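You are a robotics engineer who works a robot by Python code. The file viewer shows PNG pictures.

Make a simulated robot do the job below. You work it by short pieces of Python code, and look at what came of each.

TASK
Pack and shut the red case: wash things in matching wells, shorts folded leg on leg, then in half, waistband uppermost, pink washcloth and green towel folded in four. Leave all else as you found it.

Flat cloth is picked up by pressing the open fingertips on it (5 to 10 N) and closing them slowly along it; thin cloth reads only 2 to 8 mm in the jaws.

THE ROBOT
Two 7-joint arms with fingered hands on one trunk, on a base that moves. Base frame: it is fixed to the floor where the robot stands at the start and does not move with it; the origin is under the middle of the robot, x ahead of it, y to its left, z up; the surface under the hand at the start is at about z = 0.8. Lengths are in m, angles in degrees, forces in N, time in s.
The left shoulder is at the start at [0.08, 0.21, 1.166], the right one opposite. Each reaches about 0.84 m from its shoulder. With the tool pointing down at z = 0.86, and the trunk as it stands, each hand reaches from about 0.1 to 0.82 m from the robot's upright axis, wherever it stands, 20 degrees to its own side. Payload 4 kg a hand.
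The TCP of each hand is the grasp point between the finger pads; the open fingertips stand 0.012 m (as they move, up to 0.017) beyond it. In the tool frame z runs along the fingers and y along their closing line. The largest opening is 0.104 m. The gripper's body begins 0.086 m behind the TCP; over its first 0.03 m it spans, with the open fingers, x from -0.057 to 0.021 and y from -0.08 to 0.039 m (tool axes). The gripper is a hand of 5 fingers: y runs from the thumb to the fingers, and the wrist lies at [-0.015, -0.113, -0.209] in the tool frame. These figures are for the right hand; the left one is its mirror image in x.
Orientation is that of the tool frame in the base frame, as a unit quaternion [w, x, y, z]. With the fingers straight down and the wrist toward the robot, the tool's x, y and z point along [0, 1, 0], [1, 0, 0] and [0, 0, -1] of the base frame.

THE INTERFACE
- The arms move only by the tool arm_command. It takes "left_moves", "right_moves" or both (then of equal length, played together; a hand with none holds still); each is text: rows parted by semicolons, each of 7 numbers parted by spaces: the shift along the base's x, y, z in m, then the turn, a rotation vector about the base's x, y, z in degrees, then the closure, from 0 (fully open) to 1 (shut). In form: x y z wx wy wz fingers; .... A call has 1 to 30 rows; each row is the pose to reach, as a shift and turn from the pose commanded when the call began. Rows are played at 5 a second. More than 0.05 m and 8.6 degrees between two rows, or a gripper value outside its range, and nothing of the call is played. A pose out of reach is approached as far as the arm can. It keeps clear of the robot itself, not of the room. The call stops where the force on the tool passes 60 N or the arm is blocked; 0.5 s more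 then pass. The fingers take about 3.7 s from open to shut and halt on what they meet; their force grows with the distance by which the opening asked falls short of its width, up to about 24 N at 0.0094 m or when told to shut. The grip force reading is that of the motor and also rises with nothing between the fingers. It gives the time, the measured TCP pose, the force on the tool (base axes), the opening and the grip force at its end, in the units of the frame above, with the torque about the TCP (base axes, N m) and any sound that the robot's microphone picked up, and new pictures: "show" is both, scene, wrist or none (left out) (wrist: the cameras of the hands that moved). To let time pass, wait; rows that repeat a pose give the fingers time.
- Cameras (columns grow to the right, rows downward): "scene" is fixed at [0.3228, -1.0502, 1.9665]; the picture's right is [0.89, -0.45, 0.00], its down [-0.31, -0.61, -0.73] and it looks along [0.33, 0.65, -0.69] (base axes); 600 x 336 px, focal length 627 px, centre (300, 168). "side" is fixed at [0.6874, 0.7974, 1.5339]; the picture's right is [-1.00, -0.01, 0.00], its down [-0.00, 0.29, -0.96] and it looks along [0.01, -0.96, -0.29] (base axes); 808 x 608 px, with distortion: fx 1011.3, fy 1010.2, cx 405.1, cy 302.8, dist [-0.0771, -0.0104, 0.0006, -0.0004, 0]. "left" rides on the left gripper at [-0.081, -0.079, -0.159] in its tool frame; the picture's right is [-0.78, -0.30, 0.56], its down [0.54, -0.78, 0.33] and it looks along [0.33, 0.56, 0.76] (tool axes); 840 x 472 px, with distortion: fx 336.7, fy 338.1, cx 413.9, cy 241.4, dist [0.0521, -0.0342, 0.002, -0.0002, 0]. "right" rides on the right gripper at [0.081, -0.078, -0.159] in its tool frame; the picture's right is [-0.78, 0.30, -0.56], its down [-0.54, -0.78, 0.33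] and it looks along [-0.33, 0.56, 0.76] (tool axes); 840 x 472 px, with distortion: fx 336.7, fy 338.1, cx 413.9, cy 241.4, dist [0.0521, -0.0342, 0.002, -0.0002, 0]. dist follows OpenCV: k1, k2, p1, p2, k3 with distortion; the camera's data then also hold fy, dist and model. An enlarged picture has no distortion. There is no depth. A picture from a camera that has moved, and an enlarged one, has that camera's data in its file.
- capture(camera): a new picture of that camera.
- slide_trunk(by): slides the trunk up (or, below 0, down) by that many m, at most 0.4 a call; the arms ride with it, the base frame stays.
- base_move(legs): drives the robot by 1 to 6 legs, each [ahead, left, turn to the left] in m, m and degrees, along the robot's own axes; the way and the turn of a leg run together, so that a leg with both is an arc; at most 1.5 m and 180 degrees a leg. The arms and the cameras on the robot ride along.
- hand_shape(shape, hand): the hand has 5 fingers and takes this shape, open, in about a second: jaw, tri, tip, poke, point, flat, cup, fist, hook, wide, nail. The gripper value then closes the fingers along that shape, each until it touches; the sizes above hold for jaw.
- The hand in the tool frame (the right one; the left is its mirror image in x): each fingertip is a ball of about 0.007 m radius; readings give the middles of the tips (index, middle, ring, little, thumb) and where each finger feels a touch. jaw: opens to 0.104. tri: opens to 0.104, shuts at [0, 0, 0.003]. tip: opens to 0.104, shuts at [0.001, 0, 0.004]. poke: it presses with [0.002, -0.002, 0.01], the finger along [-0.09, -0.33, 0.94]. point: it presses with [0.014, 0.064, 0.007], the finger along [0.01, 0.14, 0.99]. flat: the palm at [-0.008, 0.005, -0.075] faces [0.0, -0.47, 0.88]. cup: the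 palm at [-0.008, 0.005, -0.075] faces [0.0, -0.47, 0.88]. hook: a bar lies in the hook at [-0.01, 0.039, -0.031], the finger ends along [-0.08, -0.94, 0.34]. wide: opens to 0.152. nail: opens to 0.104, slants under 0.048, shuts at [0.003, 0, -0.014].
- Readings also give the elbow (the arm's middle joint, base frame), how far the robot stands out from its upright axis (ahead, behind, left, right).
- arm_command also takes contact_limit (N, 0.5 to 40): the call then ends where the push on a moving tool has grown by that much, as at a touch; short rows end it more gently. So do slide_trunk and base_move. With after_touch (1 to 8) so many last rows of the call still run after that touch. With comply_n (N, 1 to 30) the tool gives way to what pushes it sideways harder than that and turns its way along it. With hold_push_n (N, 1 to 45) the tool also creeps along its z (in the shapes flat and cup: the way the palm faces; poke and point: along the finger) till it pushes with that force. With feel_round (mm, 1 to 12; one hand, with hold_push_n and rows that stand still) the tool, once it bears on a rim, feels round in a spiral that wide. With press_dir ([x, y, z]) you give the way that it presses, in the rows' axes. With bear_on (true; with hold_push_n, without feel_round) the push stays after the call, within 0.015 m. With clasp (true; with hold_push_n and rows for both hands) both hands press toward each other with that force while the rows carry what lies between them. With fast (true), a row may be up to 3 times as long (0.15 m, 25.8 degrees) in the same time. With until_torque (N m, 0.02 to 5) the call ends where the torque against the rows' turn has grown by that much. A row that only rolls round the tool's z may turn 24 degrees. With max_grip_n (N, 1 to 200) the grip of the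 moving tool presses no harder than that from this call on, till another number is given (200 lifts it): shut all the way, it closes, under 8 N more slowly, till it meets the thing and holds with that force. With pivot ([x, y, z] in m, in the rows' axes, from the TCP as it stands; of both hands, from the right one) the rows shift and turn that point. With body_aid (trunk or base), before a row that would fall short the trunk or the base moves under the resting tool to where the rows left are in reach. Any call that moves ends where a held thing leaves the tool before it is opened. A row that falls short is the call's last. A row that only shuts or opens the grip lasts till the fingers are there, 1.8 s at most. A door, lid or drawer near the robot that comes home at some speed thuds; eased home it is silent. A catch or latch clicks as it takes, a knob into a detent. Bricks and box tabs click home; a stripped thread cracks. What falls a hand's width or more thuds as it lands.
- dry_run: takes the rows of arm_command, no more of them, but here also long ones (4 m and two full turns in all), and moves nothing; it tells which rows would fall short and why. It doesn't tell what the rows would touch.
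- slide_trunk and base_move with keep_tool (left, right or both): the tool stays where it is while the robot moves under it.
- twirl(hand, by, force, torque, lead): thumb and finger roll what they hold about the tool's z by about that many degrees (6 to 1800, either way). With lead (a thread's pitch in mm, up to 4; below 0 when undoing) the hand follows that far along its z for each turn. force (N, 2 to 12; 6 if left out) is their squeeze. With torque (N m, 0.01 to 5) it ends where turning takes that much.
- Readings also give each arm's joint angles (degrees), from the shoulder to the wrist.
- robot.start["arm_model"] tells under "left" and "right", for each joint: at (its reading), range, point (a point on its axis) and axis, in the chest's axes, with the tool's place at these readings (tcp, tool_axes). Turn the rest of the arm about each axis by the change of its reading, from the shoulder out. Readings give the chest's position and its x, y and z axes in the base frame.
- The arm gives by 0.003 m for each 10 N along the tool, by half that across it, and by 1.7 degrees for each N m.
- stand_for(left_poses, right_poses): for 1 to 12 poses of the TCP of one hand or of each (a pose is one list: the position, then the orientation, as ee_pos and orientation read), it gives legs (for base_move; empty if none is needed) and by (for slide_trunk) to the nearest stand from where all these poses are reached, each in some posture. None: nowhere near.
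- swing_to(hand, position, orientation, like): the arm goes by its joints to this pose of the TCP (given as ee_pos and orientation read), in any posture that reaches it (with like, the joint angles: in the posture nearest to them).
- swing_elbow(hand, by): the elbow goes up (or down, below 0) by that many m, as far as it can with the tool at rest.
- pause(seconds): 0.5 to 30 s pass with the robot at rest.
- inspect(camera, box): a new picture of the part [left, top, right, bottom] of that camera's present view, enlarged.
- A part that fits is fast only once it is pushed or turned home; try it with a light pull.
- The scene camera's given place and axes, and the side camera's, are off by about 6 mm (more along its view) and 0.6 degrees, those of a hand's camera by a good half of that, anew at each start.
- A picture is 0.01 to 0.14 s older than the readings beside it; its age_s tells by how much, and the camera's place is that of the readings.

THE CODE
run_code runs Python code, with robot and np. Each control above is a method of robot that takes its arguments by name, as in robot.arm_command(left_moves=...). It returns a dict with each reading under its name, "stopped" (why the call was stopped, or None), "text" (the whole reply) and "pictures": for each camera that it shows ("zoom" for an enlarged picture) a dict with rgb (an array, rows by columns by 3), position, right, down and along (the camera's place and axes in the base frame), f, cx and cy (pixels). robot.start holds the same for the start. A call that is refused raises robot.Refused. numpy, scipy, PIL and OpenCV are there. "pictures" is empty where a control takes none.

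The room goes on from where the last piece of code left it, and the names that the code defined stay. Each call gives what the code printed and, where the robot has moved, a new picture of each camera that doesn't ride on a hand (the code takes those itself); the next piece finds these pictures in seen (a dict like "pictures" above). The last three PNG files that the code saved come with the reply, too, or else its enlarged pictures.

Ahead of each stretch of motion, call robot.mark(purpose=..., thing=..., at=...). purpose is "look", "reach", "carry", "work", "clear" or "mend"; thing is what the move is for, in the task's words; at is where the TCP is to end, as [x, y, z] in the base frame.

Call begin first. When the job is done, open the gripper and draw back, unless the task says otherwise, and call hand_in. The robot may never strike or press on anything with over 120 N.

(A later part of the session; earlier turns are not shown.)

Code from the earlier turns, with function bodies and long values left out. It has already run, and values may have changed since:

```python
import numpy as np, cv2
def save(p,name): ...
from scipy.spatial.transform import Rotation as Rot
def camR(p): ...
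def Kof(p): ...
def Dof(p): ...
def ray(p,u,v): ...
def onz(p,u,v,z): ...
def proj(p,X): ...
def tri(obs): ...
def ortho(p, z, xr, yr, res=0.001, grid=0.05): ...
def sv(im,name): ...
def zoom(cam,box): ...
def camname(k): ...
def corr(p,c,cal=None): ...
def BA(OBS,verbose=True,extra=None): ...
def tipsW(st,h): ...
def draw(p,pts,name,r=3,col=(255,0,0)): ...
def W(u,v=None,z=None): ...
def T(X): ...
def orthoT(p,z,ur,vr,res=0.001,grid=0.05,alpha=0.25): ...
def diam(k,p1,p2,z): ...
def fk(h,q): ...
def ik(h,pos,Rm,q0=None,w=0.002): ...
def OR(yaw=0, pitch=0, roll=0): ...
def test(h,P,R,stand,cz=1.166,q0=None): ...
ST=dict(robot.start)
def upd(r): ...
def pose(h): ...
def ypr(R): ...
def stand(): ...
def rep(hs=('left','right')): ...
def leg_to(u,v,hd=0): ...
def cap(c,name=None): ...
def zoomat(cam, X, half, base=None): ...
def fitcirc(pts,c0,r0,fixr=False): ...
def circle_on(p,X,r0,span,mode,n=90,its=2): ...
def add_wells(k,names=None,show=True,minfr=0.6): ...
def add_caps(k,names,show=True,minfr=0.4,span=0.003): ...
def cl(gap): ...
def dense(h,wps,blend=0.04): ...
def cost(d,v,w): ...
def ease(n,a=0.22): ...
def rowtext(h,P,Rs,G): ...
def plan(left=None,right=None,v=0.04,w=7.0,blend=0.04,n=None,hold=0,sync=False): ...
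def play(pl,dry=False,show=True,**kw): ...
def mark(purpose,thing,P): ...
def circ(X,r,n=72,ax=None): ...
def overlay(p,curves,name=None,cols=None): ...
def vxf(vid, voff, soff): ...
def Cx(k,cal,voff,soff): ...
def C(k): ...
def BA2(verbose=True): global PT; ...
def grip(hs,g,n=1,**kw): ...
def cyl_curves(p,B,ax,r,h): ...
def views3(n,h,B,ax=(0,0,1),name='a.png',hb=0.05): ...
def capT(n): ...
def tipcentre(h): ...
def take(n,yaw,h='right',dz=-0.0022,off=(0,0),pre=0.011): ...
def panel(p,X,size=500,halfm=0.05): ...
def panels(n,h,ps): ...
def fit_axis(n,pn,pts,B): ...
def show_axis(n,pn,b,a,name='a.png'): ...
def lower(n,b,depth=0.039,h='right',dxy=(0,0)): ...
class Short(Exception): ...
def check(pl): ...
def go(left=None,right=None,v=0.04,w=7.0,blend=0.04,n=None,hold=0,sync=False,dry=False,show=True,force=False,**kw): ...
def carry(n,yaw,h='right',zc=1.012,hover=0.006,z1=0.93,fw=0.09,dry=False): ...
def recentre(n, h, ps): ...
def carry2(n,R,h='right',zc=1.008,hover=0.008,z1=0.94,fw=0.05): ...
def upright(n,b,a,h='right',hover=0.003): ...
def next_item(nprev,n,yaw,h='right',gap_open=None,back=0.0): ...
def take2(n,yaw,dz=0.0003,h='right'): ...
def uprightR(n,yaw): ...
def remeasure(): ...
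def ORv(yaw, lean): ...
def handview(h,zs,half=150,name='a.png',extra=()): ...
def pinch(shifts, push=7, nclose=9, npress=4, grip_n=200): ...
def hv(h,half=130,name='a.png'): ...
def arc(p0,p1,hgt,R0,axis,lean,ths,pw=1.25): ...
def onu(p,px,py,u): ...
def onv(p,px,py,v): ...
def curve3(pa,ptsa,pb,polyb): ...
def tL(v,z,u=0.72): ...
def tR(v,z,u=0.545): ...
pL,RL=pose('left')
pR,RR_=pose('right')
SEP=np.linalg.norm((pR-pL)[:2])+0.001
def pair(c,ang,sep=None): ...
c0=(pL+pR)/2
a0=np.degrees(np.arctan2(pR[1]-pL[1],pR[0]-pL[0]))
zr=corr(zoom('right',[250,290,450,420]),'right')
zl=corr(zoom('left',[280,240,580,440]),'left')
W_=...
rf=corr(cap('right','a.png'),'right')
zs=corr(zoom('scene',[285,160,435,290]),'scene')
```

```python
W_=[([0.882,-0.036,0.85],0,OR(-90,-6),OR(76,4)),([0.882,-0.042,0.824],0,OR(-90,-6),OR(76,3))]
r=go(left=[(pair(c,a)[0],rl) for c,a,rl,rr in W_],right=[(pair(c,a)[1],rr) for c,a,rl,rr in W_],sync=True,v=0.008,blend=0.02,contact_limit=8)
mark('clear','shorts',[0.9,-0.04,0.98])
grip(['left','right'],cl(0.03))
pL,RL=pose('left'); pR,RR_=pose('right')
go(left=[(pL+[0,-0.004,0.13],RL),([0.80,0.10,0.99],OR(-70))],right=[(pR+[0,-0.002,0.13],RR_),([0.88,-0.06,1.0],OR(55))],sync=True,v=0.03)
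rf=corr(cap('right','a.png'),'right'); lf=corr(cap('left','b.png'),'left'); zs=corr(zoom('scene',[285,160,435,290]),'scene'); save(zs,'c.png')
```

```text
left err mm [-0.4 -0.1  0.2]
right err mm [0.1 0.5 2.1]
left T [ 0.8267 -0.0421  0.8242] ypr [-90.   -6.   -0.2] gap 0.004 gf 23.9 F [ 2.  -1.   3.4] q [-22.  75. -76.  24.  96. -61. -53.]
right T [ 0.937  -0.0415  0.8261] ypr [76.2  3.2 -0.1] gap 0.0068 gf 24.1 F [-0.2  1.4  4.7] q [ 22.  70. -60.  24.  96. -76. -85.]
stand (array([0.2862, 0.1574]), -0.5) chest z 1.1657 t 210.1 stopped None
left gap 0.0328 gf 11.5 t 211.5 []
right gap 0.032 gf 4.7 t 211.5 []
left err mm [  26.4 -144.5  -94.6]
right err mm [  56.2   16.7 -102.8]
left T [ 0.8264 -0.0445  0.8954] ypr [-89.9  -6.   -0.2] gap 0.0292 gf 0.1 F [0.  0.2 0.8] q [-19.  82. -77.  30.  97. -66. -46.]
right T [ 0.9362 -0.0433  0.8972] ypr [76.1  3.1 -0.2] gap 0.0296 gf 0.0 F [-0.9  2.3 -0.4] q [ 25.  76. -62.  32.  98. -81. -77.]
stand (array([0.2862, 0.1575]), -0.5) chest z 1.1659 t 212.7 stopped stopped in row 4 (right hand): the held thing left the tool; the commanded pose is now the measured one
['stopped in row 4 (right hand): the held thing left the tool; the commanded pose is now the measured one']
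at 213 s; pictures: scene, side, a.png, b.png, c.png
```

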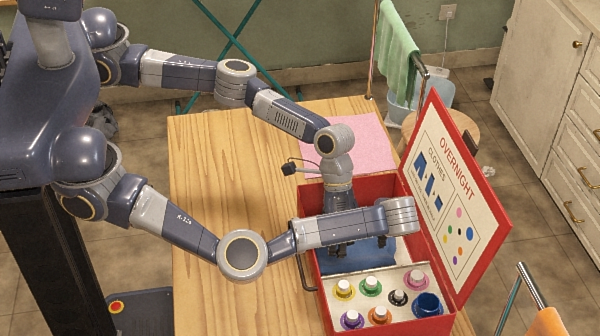

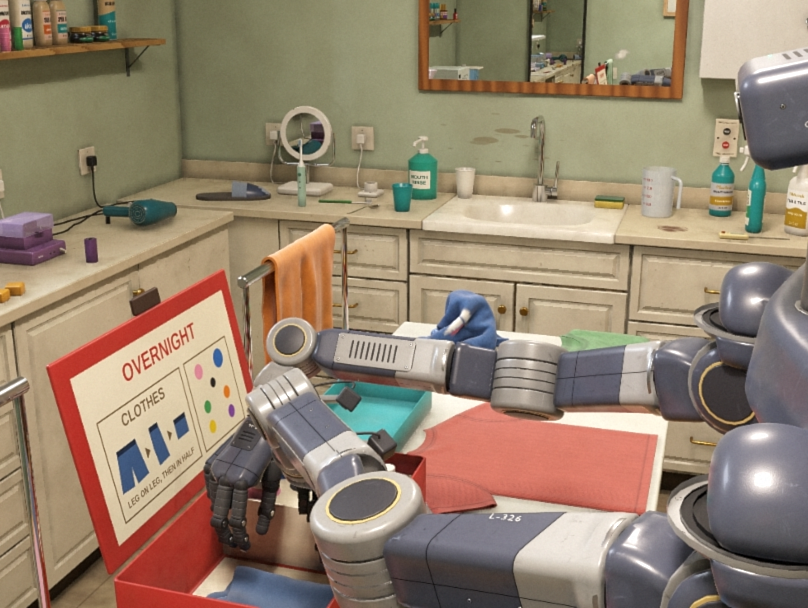

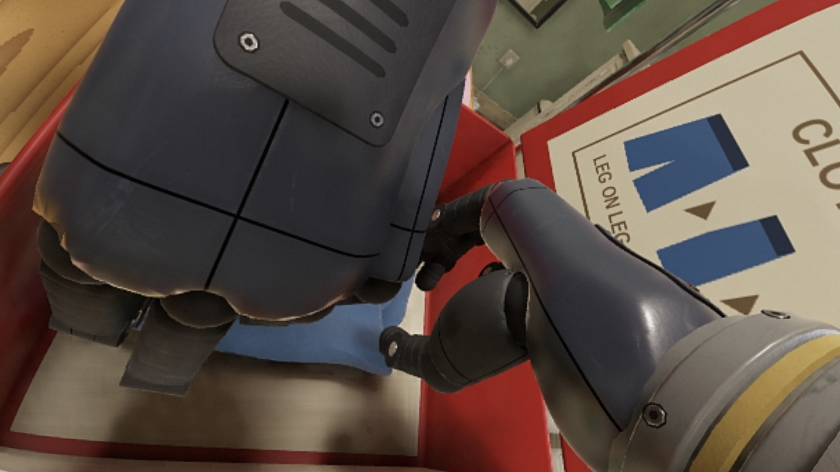

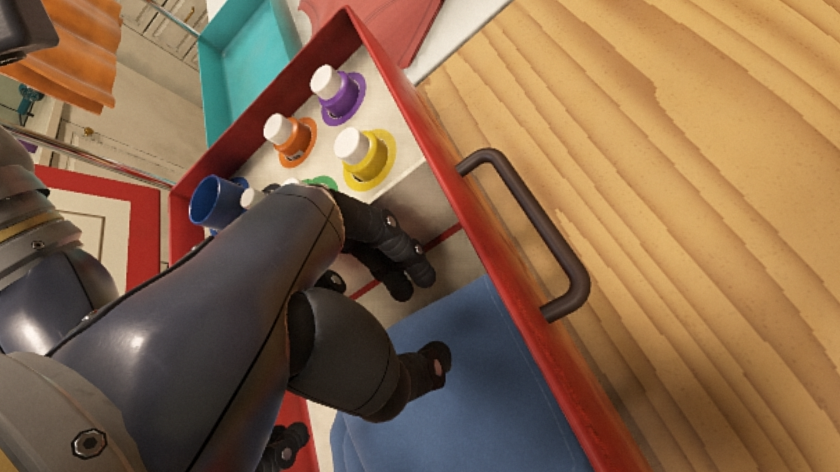

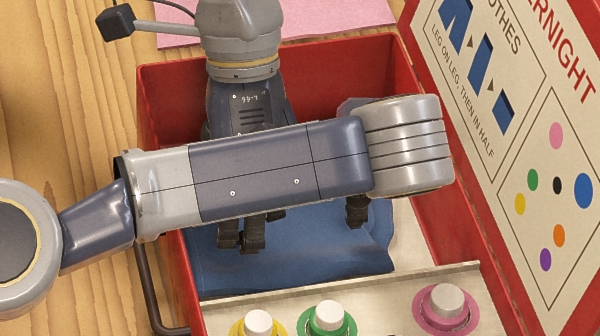

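```python
pL,RL=pose('left'); pR,RR_=pose('right')
GP=0.046
RLw=OR(-8,0,-4); RRw=OR(8,0,4)
print(RRw@[-0.015,-0.113,-0.209],RRw@[0.081,-0.078,-0.159],RLw@[-0.081,-0.078,-0.159])
mark('reach','pink washcloth',[0.945,0.286,0.82])
go(left=[(pL+[0,0,0.075],RL),([0.84,0.22,0.975],OR(-50),cl(GP)),([0.93,0.35,0.955],RLw)],right=[(pR+[0,0,0.07],RR_),([0.91,0.0,0.975],OR(50),cl(GP)),([0.93,0.163,0.96],RRw)],sync=True,v=0.038)
zs=corr(zoom('scene',[285,160,435,290]),'scene'); save(zs,'a.png')
r=upd(robot.base_move(legs=[leg_to(0.284,0.278)])); rep()
zs=corr(zoom('scene',[285,160,435,290]),'scene'); save(zs,'b.png'); save(zoom('side',[110,480,400,608]),'c.png')
```

```text
[-0.1078 -0.045   0.2074] [-0.0869  0.0582  0.1643] [-0.0869 -0.0582  0.1643]
left err mm [ 0.5  1.1 -0.9]
right err mm [ 0.2  0.2 -0.8]
left T [0.9305 0.3511 0.9541] ypr [-8.3  0.1 -4. ] gap 0.0464 gf 0.0 F [-0.7  0.6 -0.5] q [ 42.  85. -84.  76.  69. -60.  30.]
right T [0.9302 0.1632 0.9592] ypr [ 7.9 -0.   3.8] gap 0.044 gf 0.0 F [ 0.   1.4 -0.4] q [ 10.  82. -77.  65.  53. -70.  49.]
stand (array([0.2862, 0.1575]), -0.5) chest z 1.1656 t 217.5 stopped None
left T [0.9261 0.4791 0.954 ] ypr [-7.3  0.  -4.1] gap 0.0464 gf 0.0 F [-2.2 -0.7  0.8] q [ 42.  85. -84.  75.  69. -60.  30.]
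right T [0.9275 0.2919 0.9593] ypr [ 8.4 -0.   3.8] gap 0.044 gf 0.0 F [-1.   0.3 -0.6] q [ 10.  82. -77.  65.  53. -70.  49.]
stand (array([0.2861, 0.2797]), 0.1999999999999993) chest z 1.1656 t 219.3 stopped None
at 219 s; pictures: scene, side, a.png, b.png, c.png
```

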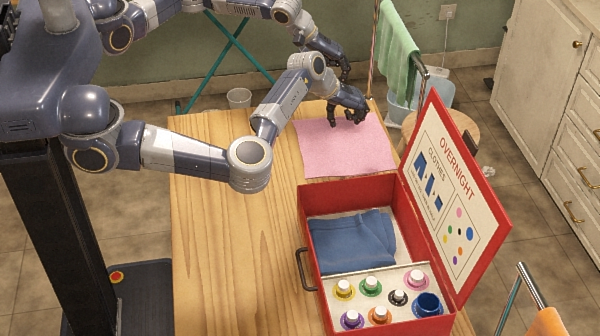

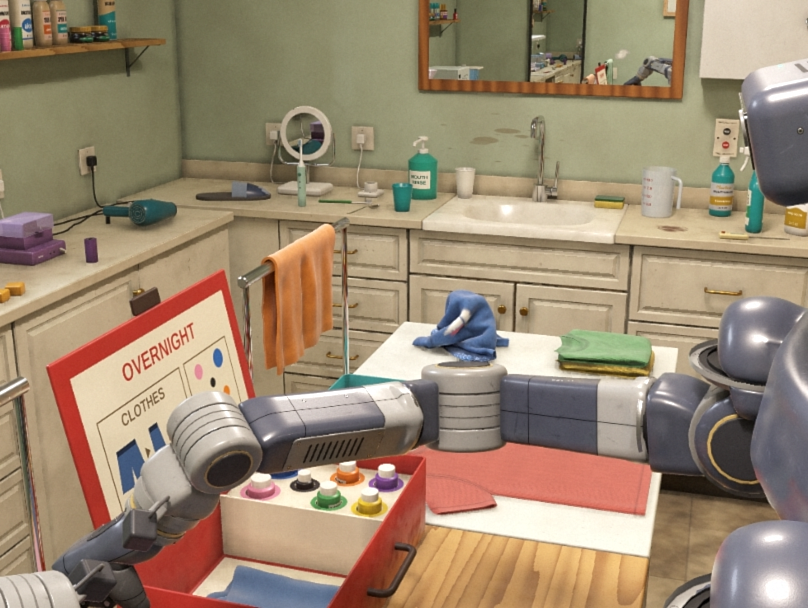

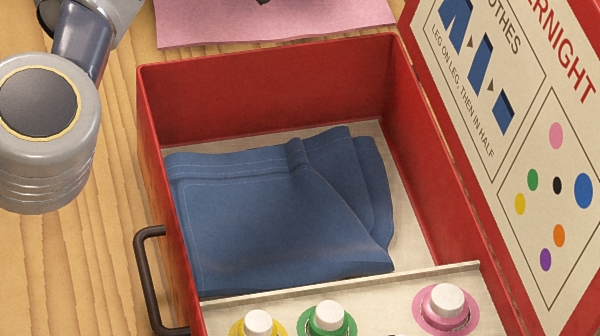

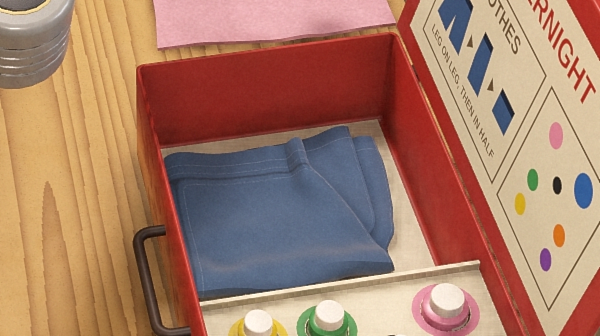

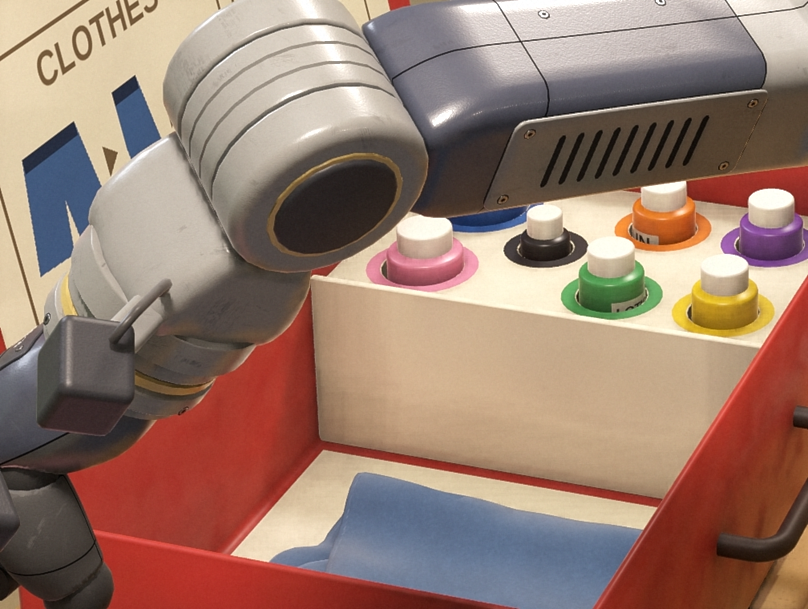

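```python
zs=corr(zoom('scene',[295,190,415,285]),'scene'); sv(orthoT(zs,0.815,(0.75,1.05),(-0.15,0.15),res=0.0005),'a.png')
zs=corr(zoom('scene',[280,100,410,190]),'scene'); sv(orthoT(zs,0.8055,(0.78,1.10),(0.22,0.54),res=0.0005),'b.png')
rf=corr(cap('right'),'right'); lf=corr(cap('left'),'left')
sv(np.hstack([orthoT(lf,0.8055,(0.78,1.10),(0.22,0.54),res=0.0006),orthoT(rf,0.8055,(0.78,1.10),(0.22,0.54),res=0.0006)]),'c.png')
```

```text
at 219 s; pictures: a.png, b.png, c.png
```

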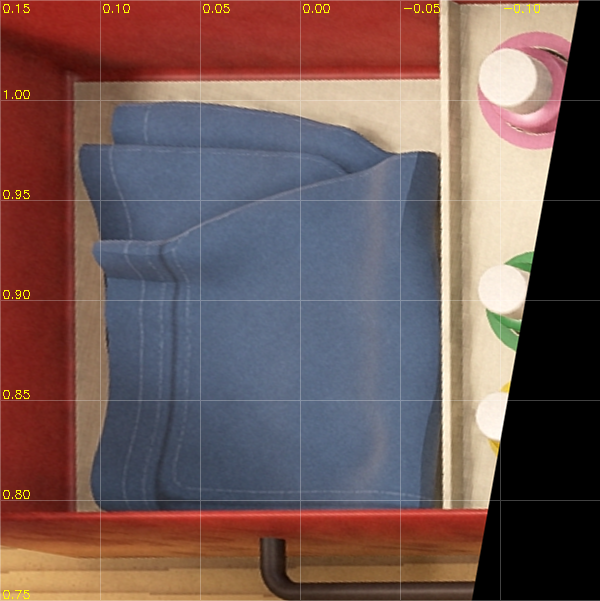

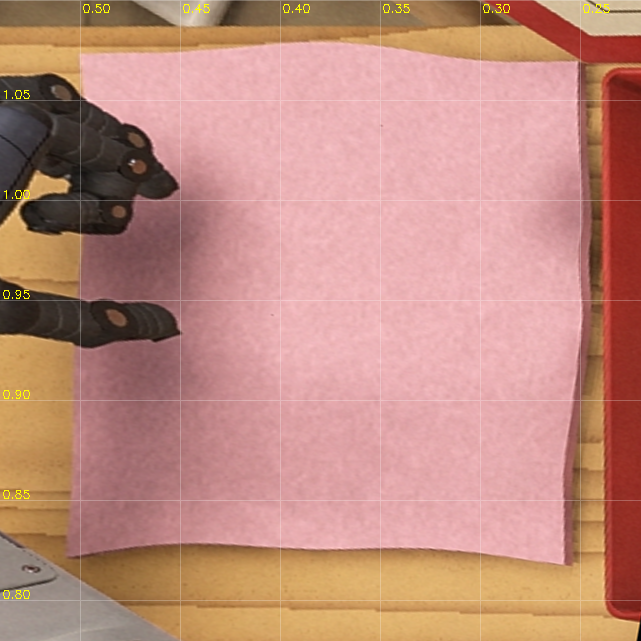

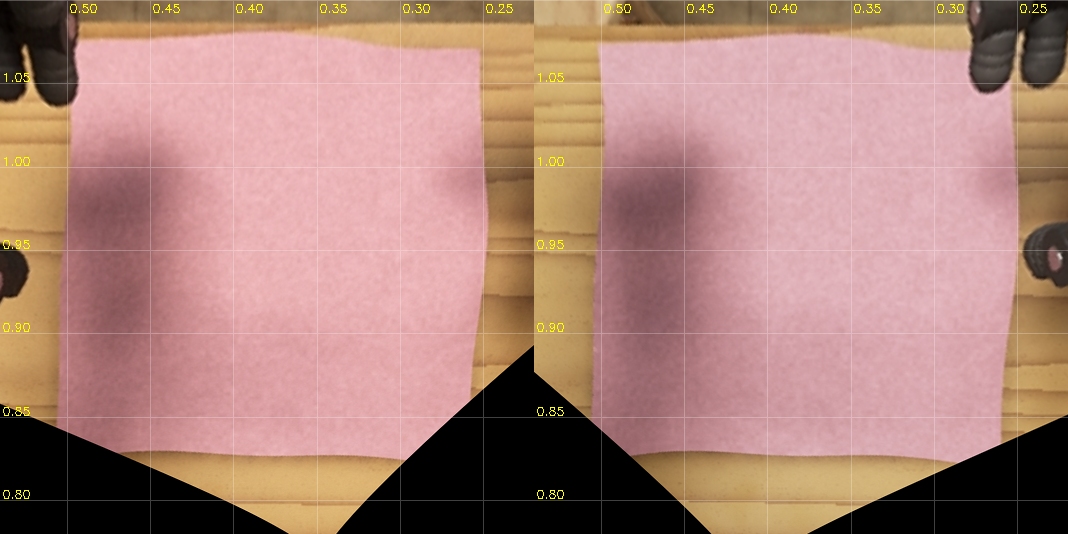

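```python
PL=np.array([0.951,0.472,0.8195]); PR=np.array([0.9455,0.281,0.8195])
mark('reach','pink washcloth',PR)
go(left=[(PL+[0,0,0.04],RLw),(PL,None)],right=[(PR+[0,0,0.04],RRw),(PR,None)],sync=True,v=0.028,show=False)
mark('work','pink washcloth',PR)
r=pinch({'left':[0,0,0],'right':[0,0,0]},push=7,nclose=11,npress=4)
cap('left','a.png'); cap('right','b.png'); save(zoom('scene',[280,90,410,190]),'c.png')
```

```text
left T [0.9518 0.4705 0.813 ] ypr [-7.8  0.2 -4.4] gap 0.0068 gf 24.0 F [ 0.8 -0.2  7. ] q [ 35.  70. -90.  60.  61. -44.  26.]
right T [0.9448 0.2835 0.8141] ypr [8.2 0.2 4.1] gap 0.0096 gf 23.6 F [-3.3  1.7  7.1] q [  8.  68. -83.  53.  44. -52.  48.]
stand (array([0.2862, 0.2796]), 0.1999999999999993) chest z 1.1664 t 227.8 stopped None
['left_mean force: [0.48, -0.07, 5.91]', 'right_mean force: [-1.21, -0.07, 6.2]']
at 228 s; pictures: scene, side, a.png, b.png, c.png
```

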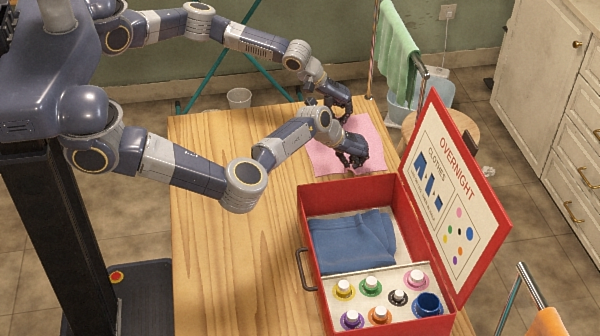

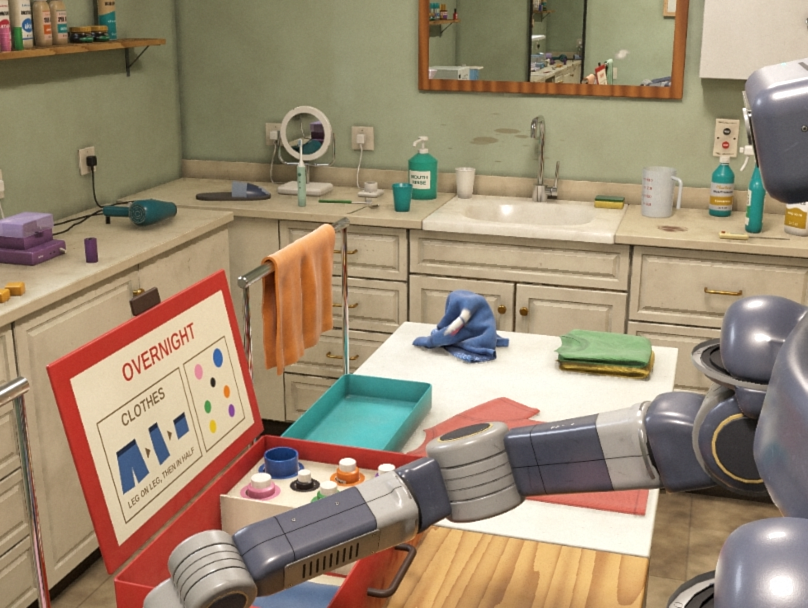

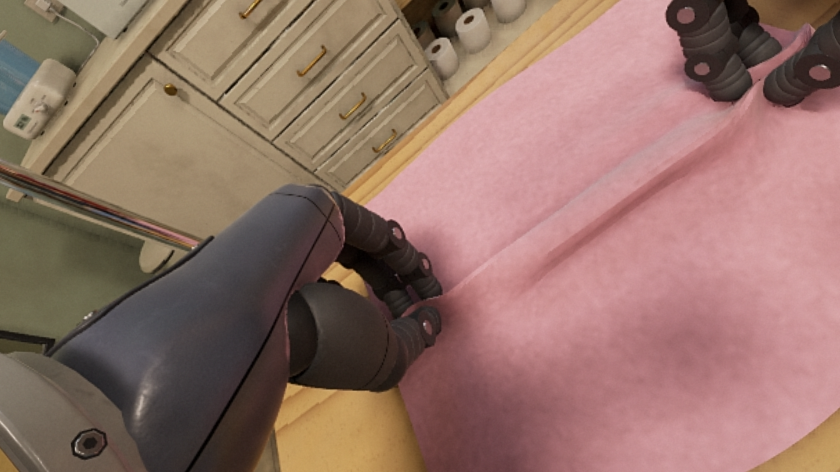

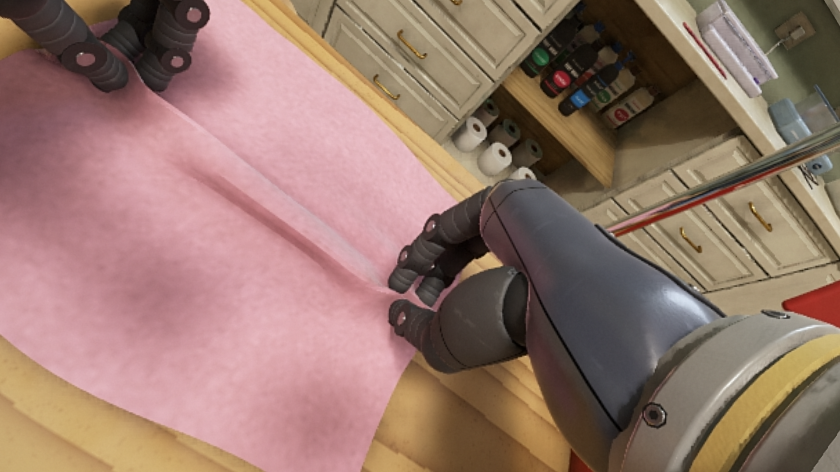

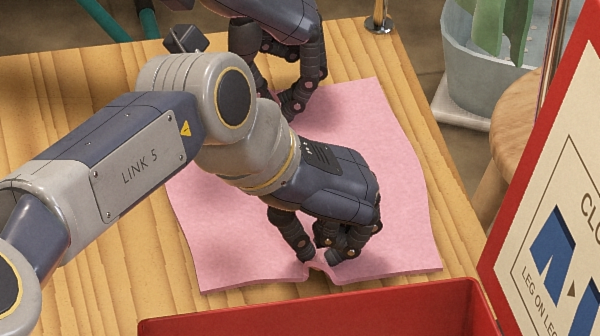

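```python
pL,RL=pose('left'); pR,RR_=pose('right')
mark('work','pink washcloth',[0.73,0.283,0.822])
go(left=[([0.945,0.472,0.945],RLw)],right=[([0.944,0.282,0.945],RRw)],sync=True,v=0.022)
lf=corr(cap('left','a.png'),'left'); rf=corr(cap('right','b.png'),'right'); zs=corr(zoom('scene',[280,80,410,190]),'scene'); save(zs,'c.png')
```

```text
left err mm [-0.8 -0.2 -4.6]
right err mm [ 0.2 -1.  -4.1]
left T [0.9442 0.4718 0.9404] ypr [-7.9 -0.1 -3.9] gap 0.0072 gf 23.8 F [ 1.1 -3.3 -0.4] q [ 38.  83. -83.  70.  68. -59.  28.]
right T [0.9442 0.281  0.9409] ypr [ 8.1 -0.1  3.9] gap 0.0 gf 23.7 F [-1.   2.9 -1.7] q [ 10.  80. -76.  61.  52. -67.  46.]
stand (array([0.2862, 0.2796]), 0.10000000000000142) chest z 1.1654 t 229.9 stopped None
at 231 s; pictures: scene, side, a.png, b.png, c.png
```

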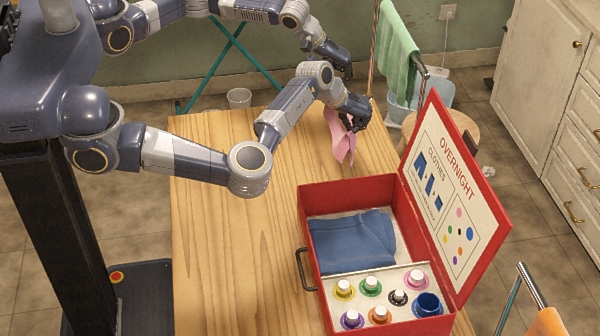

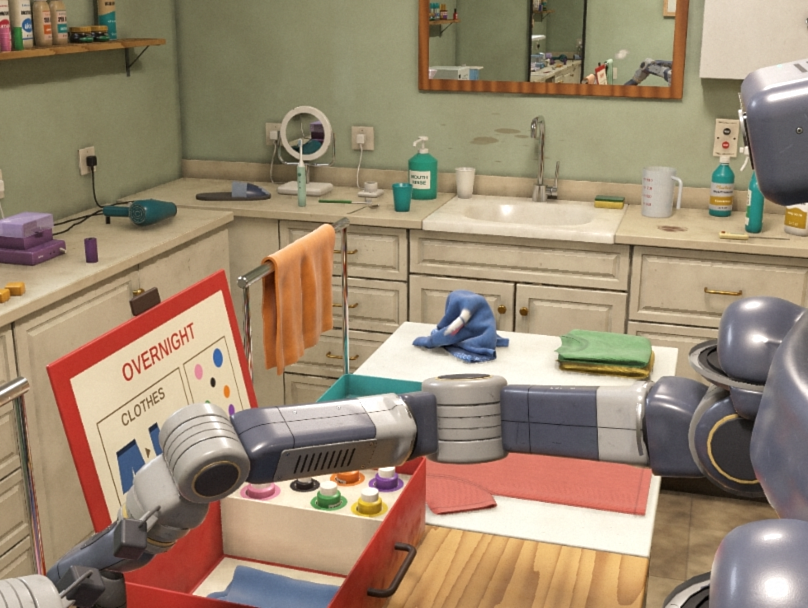

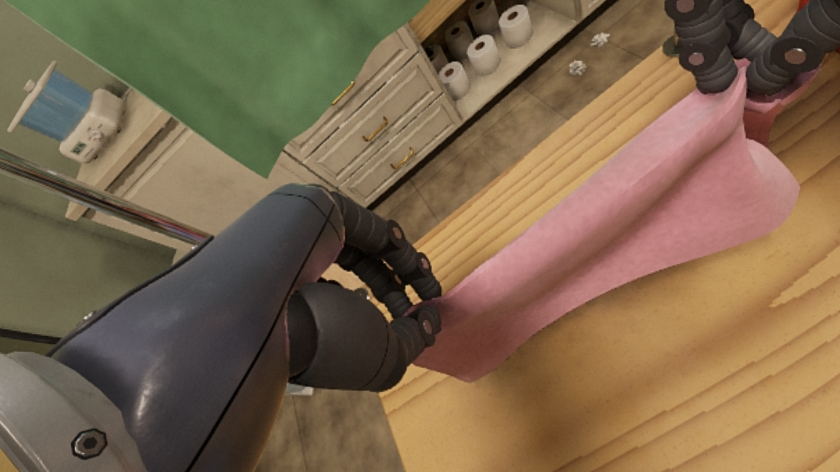

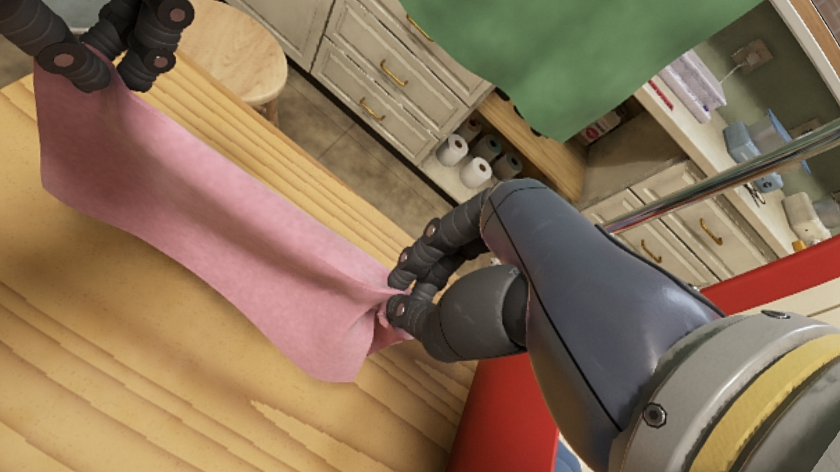

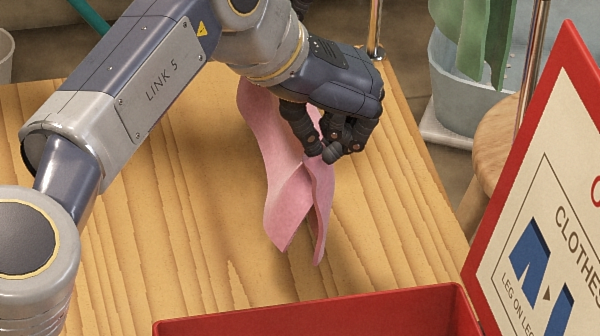

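```python
def ORp(R,pitch): return Rot.from_euler('y',-pitch,degrees=True).as_matrix()@R
W_=[(0.925,0.918,0),(0.84,0.9,10),(0.775,0.858,24),(0.725,0.822,38)]
go(left=[([u,0.4695,z],ORp(RLw,p)) for u,z,p in W_],right=[([u,0.2845,z],ORp(RRw,p)) for u,z,p in W_],sync=True,v=0.018,w=5,blend=0.03)
lf=corr(cap('left','a.png'),'left'); rf=corr(cap('right','b.png'),'right'); zs=corr(zoom('scene',[230,90,360,200]),'scene'); save(zs,'c.png')
```

```text
left err mm [0.  0.7 0.6]
right err mm [-0.8 -0.3 -0.1]
left T [0.725  0.4702 0.8226] ypr [-10.5  37.5   2.8] gap 0.0064 gf 24.0 F [ 1.  -2.9 -0.1] q [ 107.   47. -143.  115.  -56.  -30.   88.]
right T [0.7242 0.2842 0.8219] ypr [ 9.9 37.6 -1.9] gap 0.0 gf 24.2 F [1.9 1.9 1.3] q [  26.   50. -125.  105.  -35.  -87.  103.]
stand (array([0.2862, 0.2796]), 0.10000000000000142) chest z 1.1658 t 236.4 stopped None
at 236 s; pictures: scene, side, a.png, b.png, c.png
```

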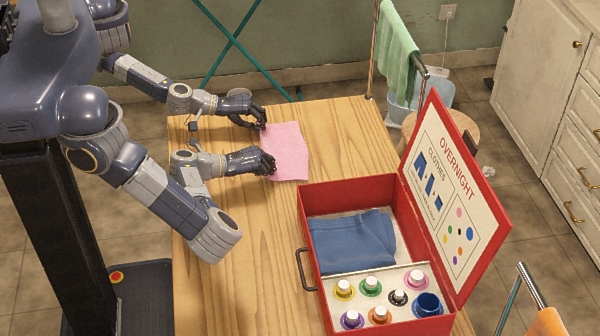

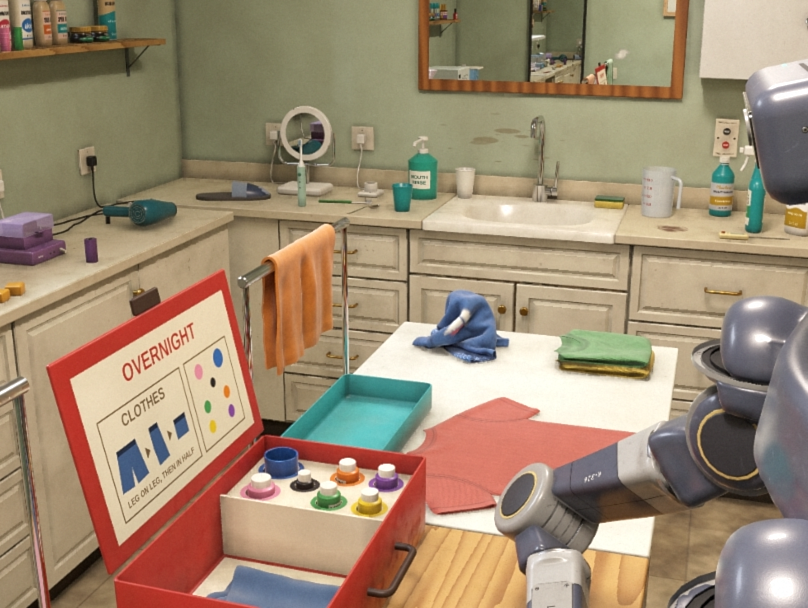

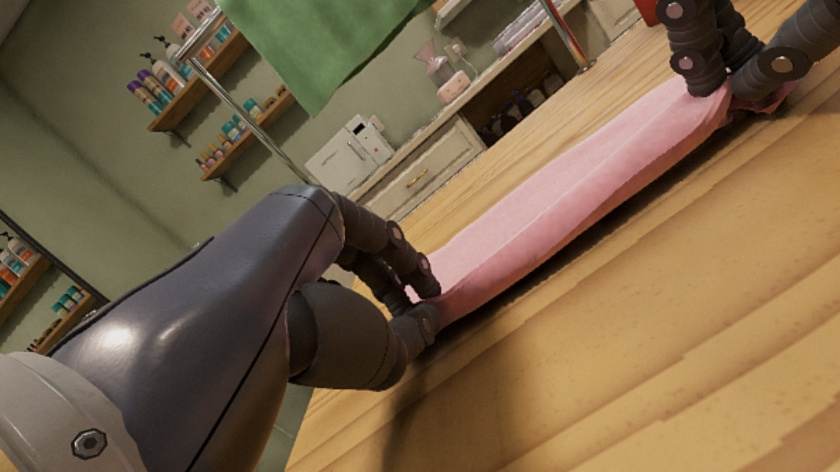

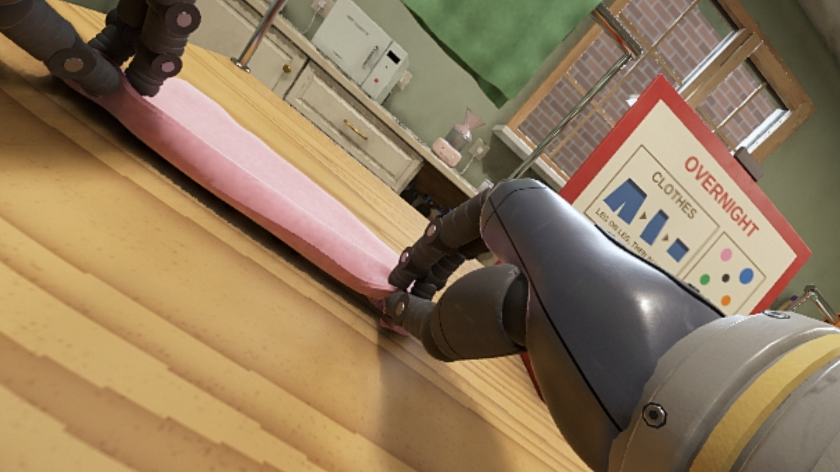

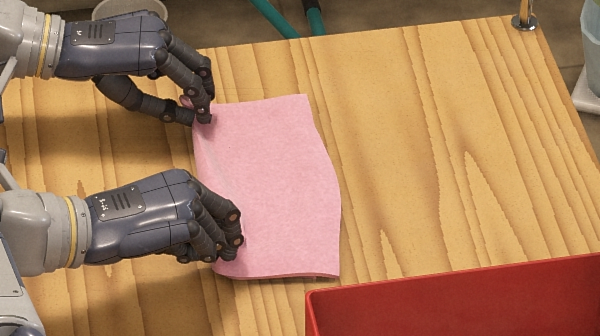

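```python
pL,RL=pose('left'); pR,RR_=pose('right')
mark('clear','pink washcloth',[0.74,0.33,0.90])
go(left=[(pL+[0,0,0.006],RL,cl(0.034))],right=[(pR+[0,0,0.006],RR_,cl(0.034))],n=6,hold=1,show=False)
print(ST['left_finger_gap'],ST['right_finger_gap'],ST['left_finger_force'],ST['right_finger_force'])
go(left=[(pL+[-0.022,0,0.03],RL),([0.72,0.55,0.92],OR(-25,10))],right=[(pR+[-0.022,0,0.03],RR_),([0.74,0.31,0.91],OR(45,10),cl(0.05))],sync=True,v=0.03,blend=0.02)
lf=corr(cap('left','a.png'),'left'); rf=corr(cap('right','b.png'),'right'); zs=corr(zoom('scene',[230,100,340,195]),'scene'); sv(np.hstack([orthoT(zs,0.81,(0.66,0.90),(0.22,0.54),res=0.0006),orthoT(lf,0.81,(0.66,0.90),(0.22,0.54),res=0.0006)]),'c.png')
```

```text
0.0344 0.032 0.0 0.0
left err mm [ 0.   0.4 -1. ]
right err mm [ 0.3  0.8 -1.8]
left T [0.72   0.5504 0.919 ] ypr [-25.1   9.8  -0.1] gap 0.0344 gf 0.1 F [ 0.2 -0.4  0. ] q [  86.  101. -112.  119.   78.  -19.   15.]
right T [0.7403 0.3108 0.9082] ypr [44.7  9.9  0. ] gap 0.0488 gf 0.1 F [-0.1  0.4  0. ] q [  29.   91. -106.  110.   44.  -41.   60.]
stand (array([0.2862, 0.2796]), 0.10000000000000142) chest z 1.1653 t 243.7 stopped None
at 244 s; pictures: scene, side, a.png, b.png, c.png
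```

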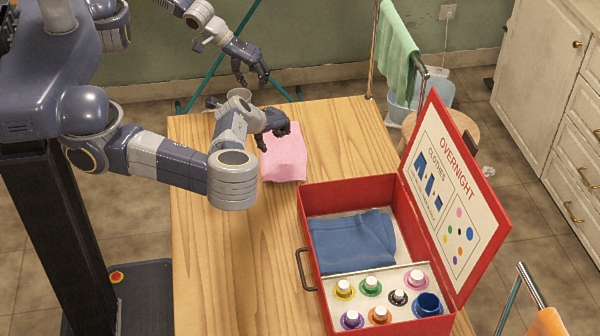

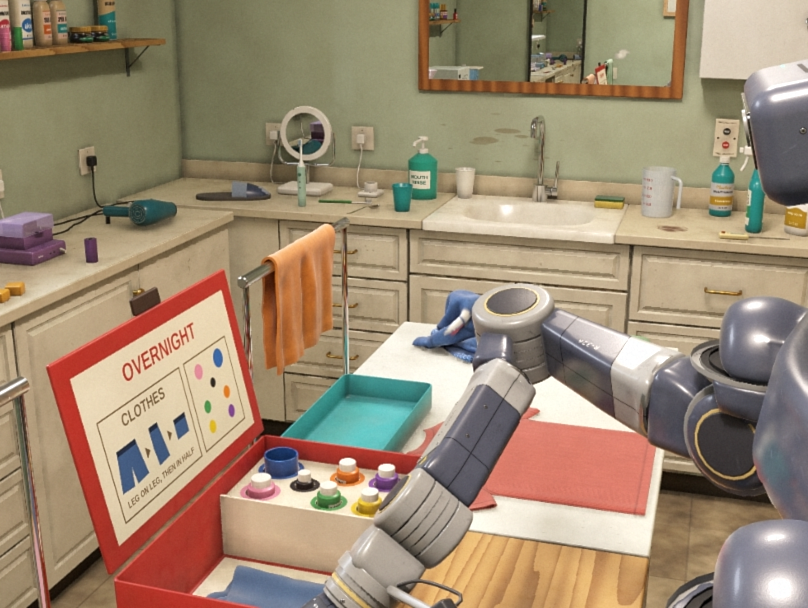

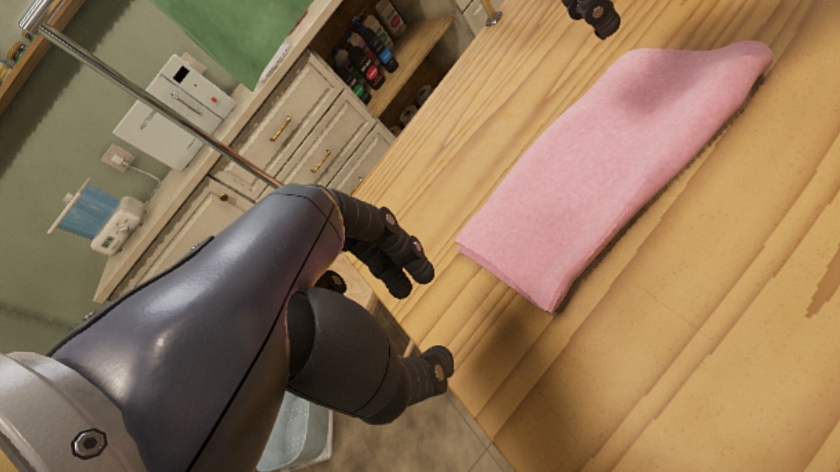

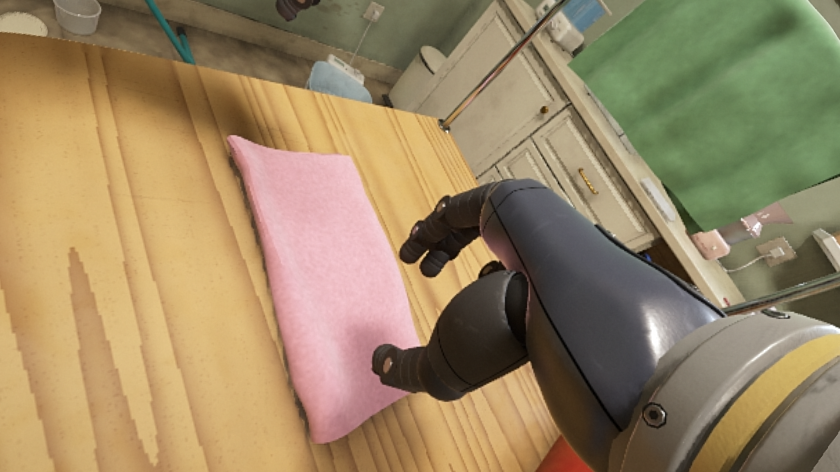

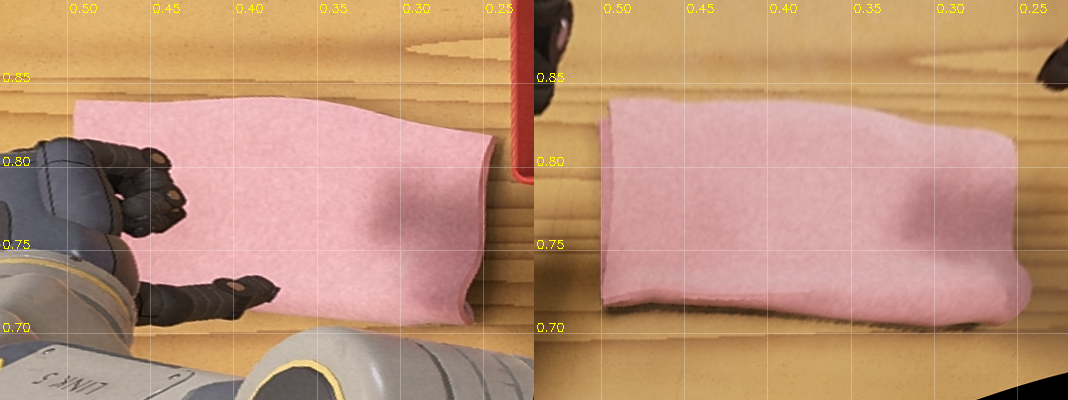

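```python
mark('reach','pink washcloth',[0.81,0.372,0.82])
r=upd(robot.base_move(legs=[leg_to(0.288,0.21)])); rep()
def ORu(R,a): return Rot.from_euler('y',a,degrees=True).as_matrix()@R   # a>0: wrist toward +u
SEP=0.076; c0=np.array([0.7745,0.373,0.823]); a0=-3.5
GP=0.052
for ro in (4,6,8):
    RL4=ORu(OR(-90+a0),-ro); RR4=ORu(OR(84+a0),ro)
    PL,PR=pair(c0,a0)
    wl=[(PL+[-0.01,0.02,0.07],RL4,cl(GP)),(PL+[0,0,0.025],None),(PL,None)]; wr=[(PR+[0.01,-0.02,0.07],RR4,cl(GP)),(PR+[0,0,0.025],None),(PR,None)]
    W_=[(c0+[0,0,0.13],a0),([0.87,0.2,0.98],0),([0.87,0.06,0.95],0),([0.87,-0.01,0.855],0)]
    print(ro); go(left=wl+[(pair(c,a)[0],None) for c,a in W_],right=wr+[(pair(c,a)[1],None) for c,a in W_],sync=True,dry=True)
```

```text
left T [0.7224 0.4786 0.9193] ypr [-25.3   9.8  -0.1] gap 0.0344 gf 0.0 F [ 0.2 -0.1  0.4] q [  86.  101. -112.  119.   78.  -19.   15.]
right T [0.7418 0.2392 0.9083] ypr [44.5  9.9  0. ] gap 0.0488 gf 0.1 F [-2.2 -0.7 -0.2] q [  29.   91. -106.  110.   44.  -41.   60.]
stand (array([0.2879, 0.2082]), 0.0) chest z 1.1653 t 245.3 stopped None
4
31 rows every row is in reach
6
31 rows every row is in reach
8
31 rows every row is in reach
at 245 s; pictures: scene, side
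```

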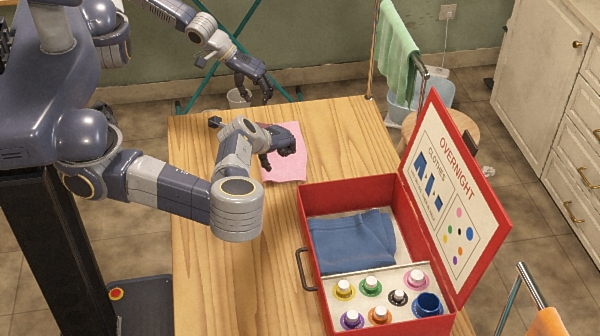

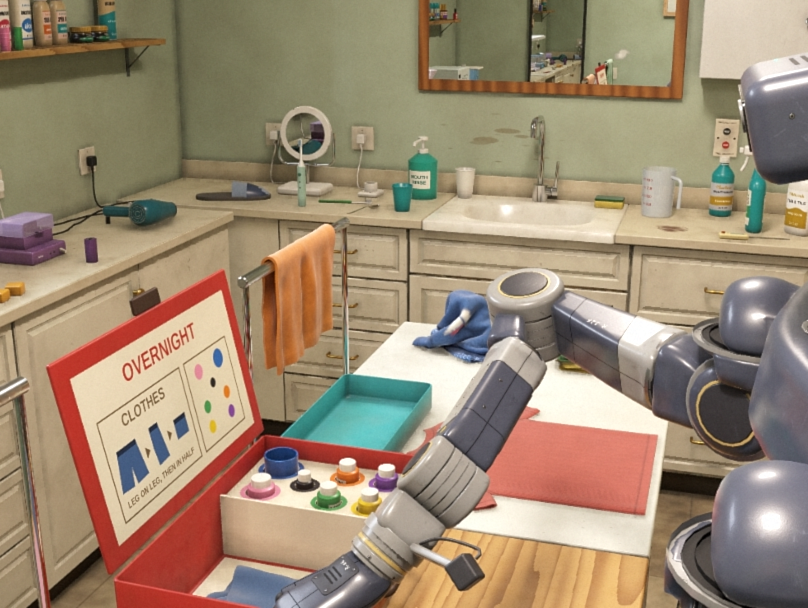

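```python
SEP=0.078; RL4=ORu(OR(-90+a0),-7); RR4=ORu(OR(90+a0),7); PL,PR=pair(c0,a0); print(PL,PR)
go(left=[(PL+[-0.025,0.055,0.075],RL4,cl(GP)),(PL+[-0.006,0.005,0.04],None),(PL+[0,0,0.012],None)],right=[(PR+[0.012,-0.06,0.07],RR4,cl(GP)),(PR+[0.005,-0.005,0.04],None),(PR+[0,0,0.012],None)],sync=True,v=0.03,blend=0.025)
handview('left',0.81,half=200,name='a.png'); handview('right',0.81,half=200,name='b.png'); save(zoom('scene',[230,80,340,195]),'c.png')
```

```text
[0.7356 0.3754 0.823 ] [0.8134 0.3706 0.823 ]
left err mm [-0.1  0.7 -0.4]
right err mm [ 0.3 -0.  -0.1]
left T [0.7355 0.3761 0.8346] ypr [-93.5  -0.2   7.1] gap 0.0512 gf 0.0 F [-0.4  0.6 -0.6] q [  58.   79. -104.   92.  112.  -54.  -73.]
right T [0.8138 0.3706 0.8349] ypr [86.5 -0.4  7. ] gap 0.0504 gf 0.1 F [-0.5  2.1 -1.3] q [ -9.  78. -95.  38. 119. -56. -50.]
stand (array([0.288 , 0.2084]), 0.0) chest z 1.1644 t 249.6 stopped None
at 250 s; pictures: scene, side, a.png, b.png, c.png
```

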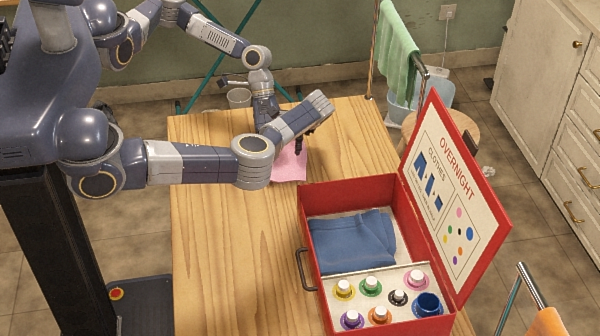

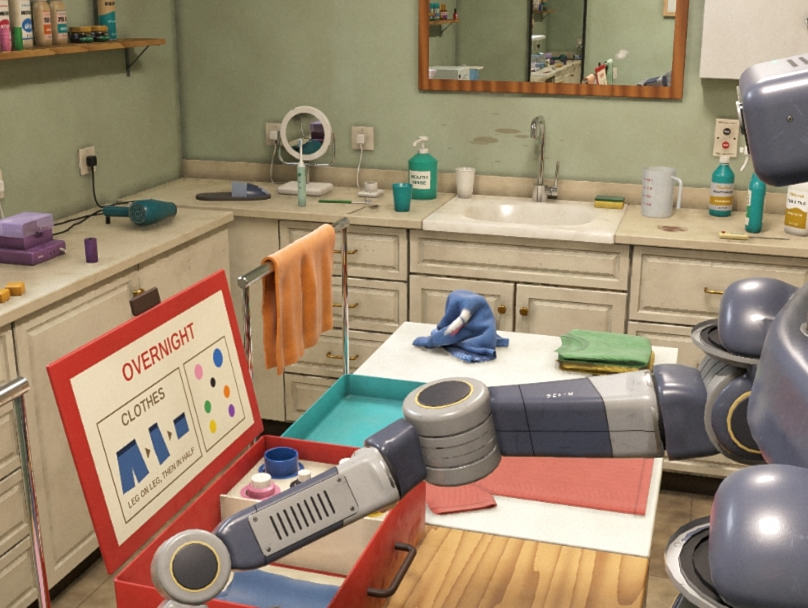

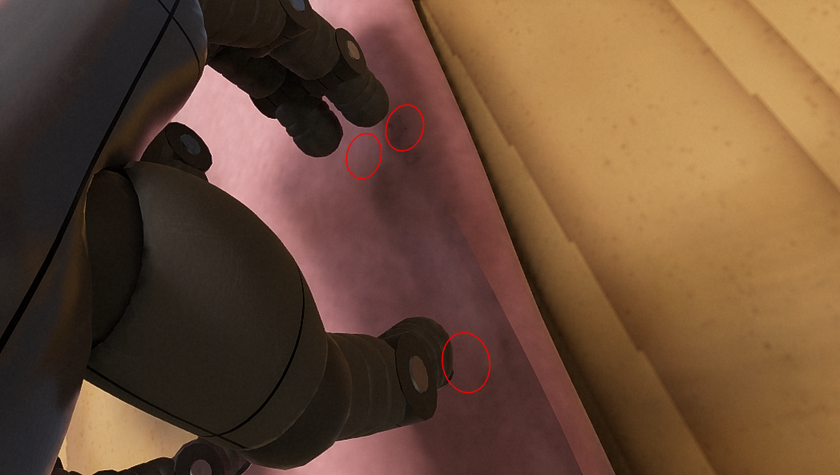

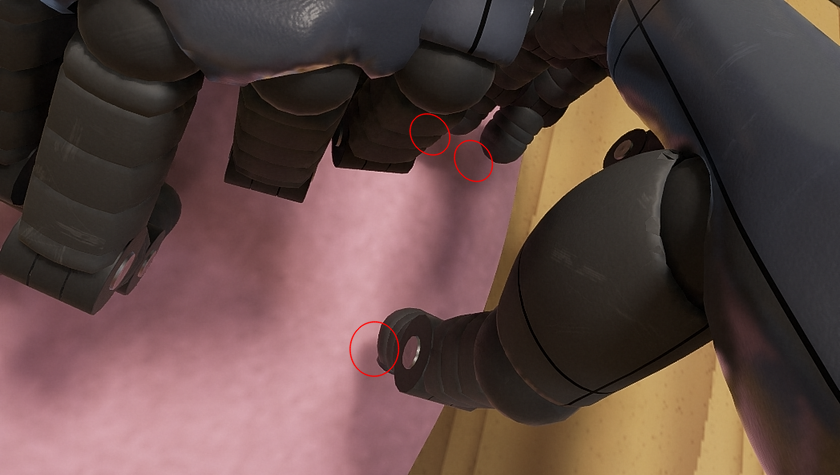

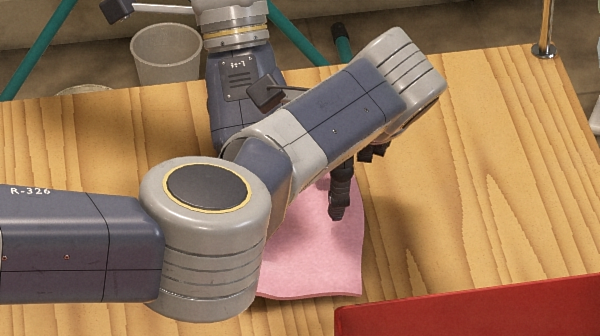

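```python
mark('work','pink washcloth',PR)
go(left=[(PL+[-0.0005,0,0],RL4)],right=[(PR+[0.0005,0,0],RR4)],v=0.01,show=False)
r=pinch({'left':[0,0,0],'right':[0,0,0]},push=8,nclose=12,npress=4)
cap('left','a.png'); cap('right','b.png'); save(zoom('scene',[230,80,340,195]),'c.png')
```

```text
left T [0.7372 0.3728 0.817 ] ypr [-93.3   0.3   7.1] gap 0.0116 gf 23.9 F [ 1.4 -1.7  9.6] q [  57.   77. -106.   90.  111.  -52.  -76.]
right T [0.8131 0.3716 0.8153] ypr [86.3  0.1  6.9] gap 0.0096 gf 23.5 F [-1.4  1.3  7.3] q [-10.  76. -93.  35. 119. -55. -53.]
stand (array([0.288 , 0.2084]), 0.0) chest z 1.1652 t 256.3 stopped None
['left_mean force: [0.07, -1.05, 7.06]', 'right_mean force: [-0.53, 0.81, 6.71]']
at 256 s; pictures: scene, side, a.png, b.png, c.png
```

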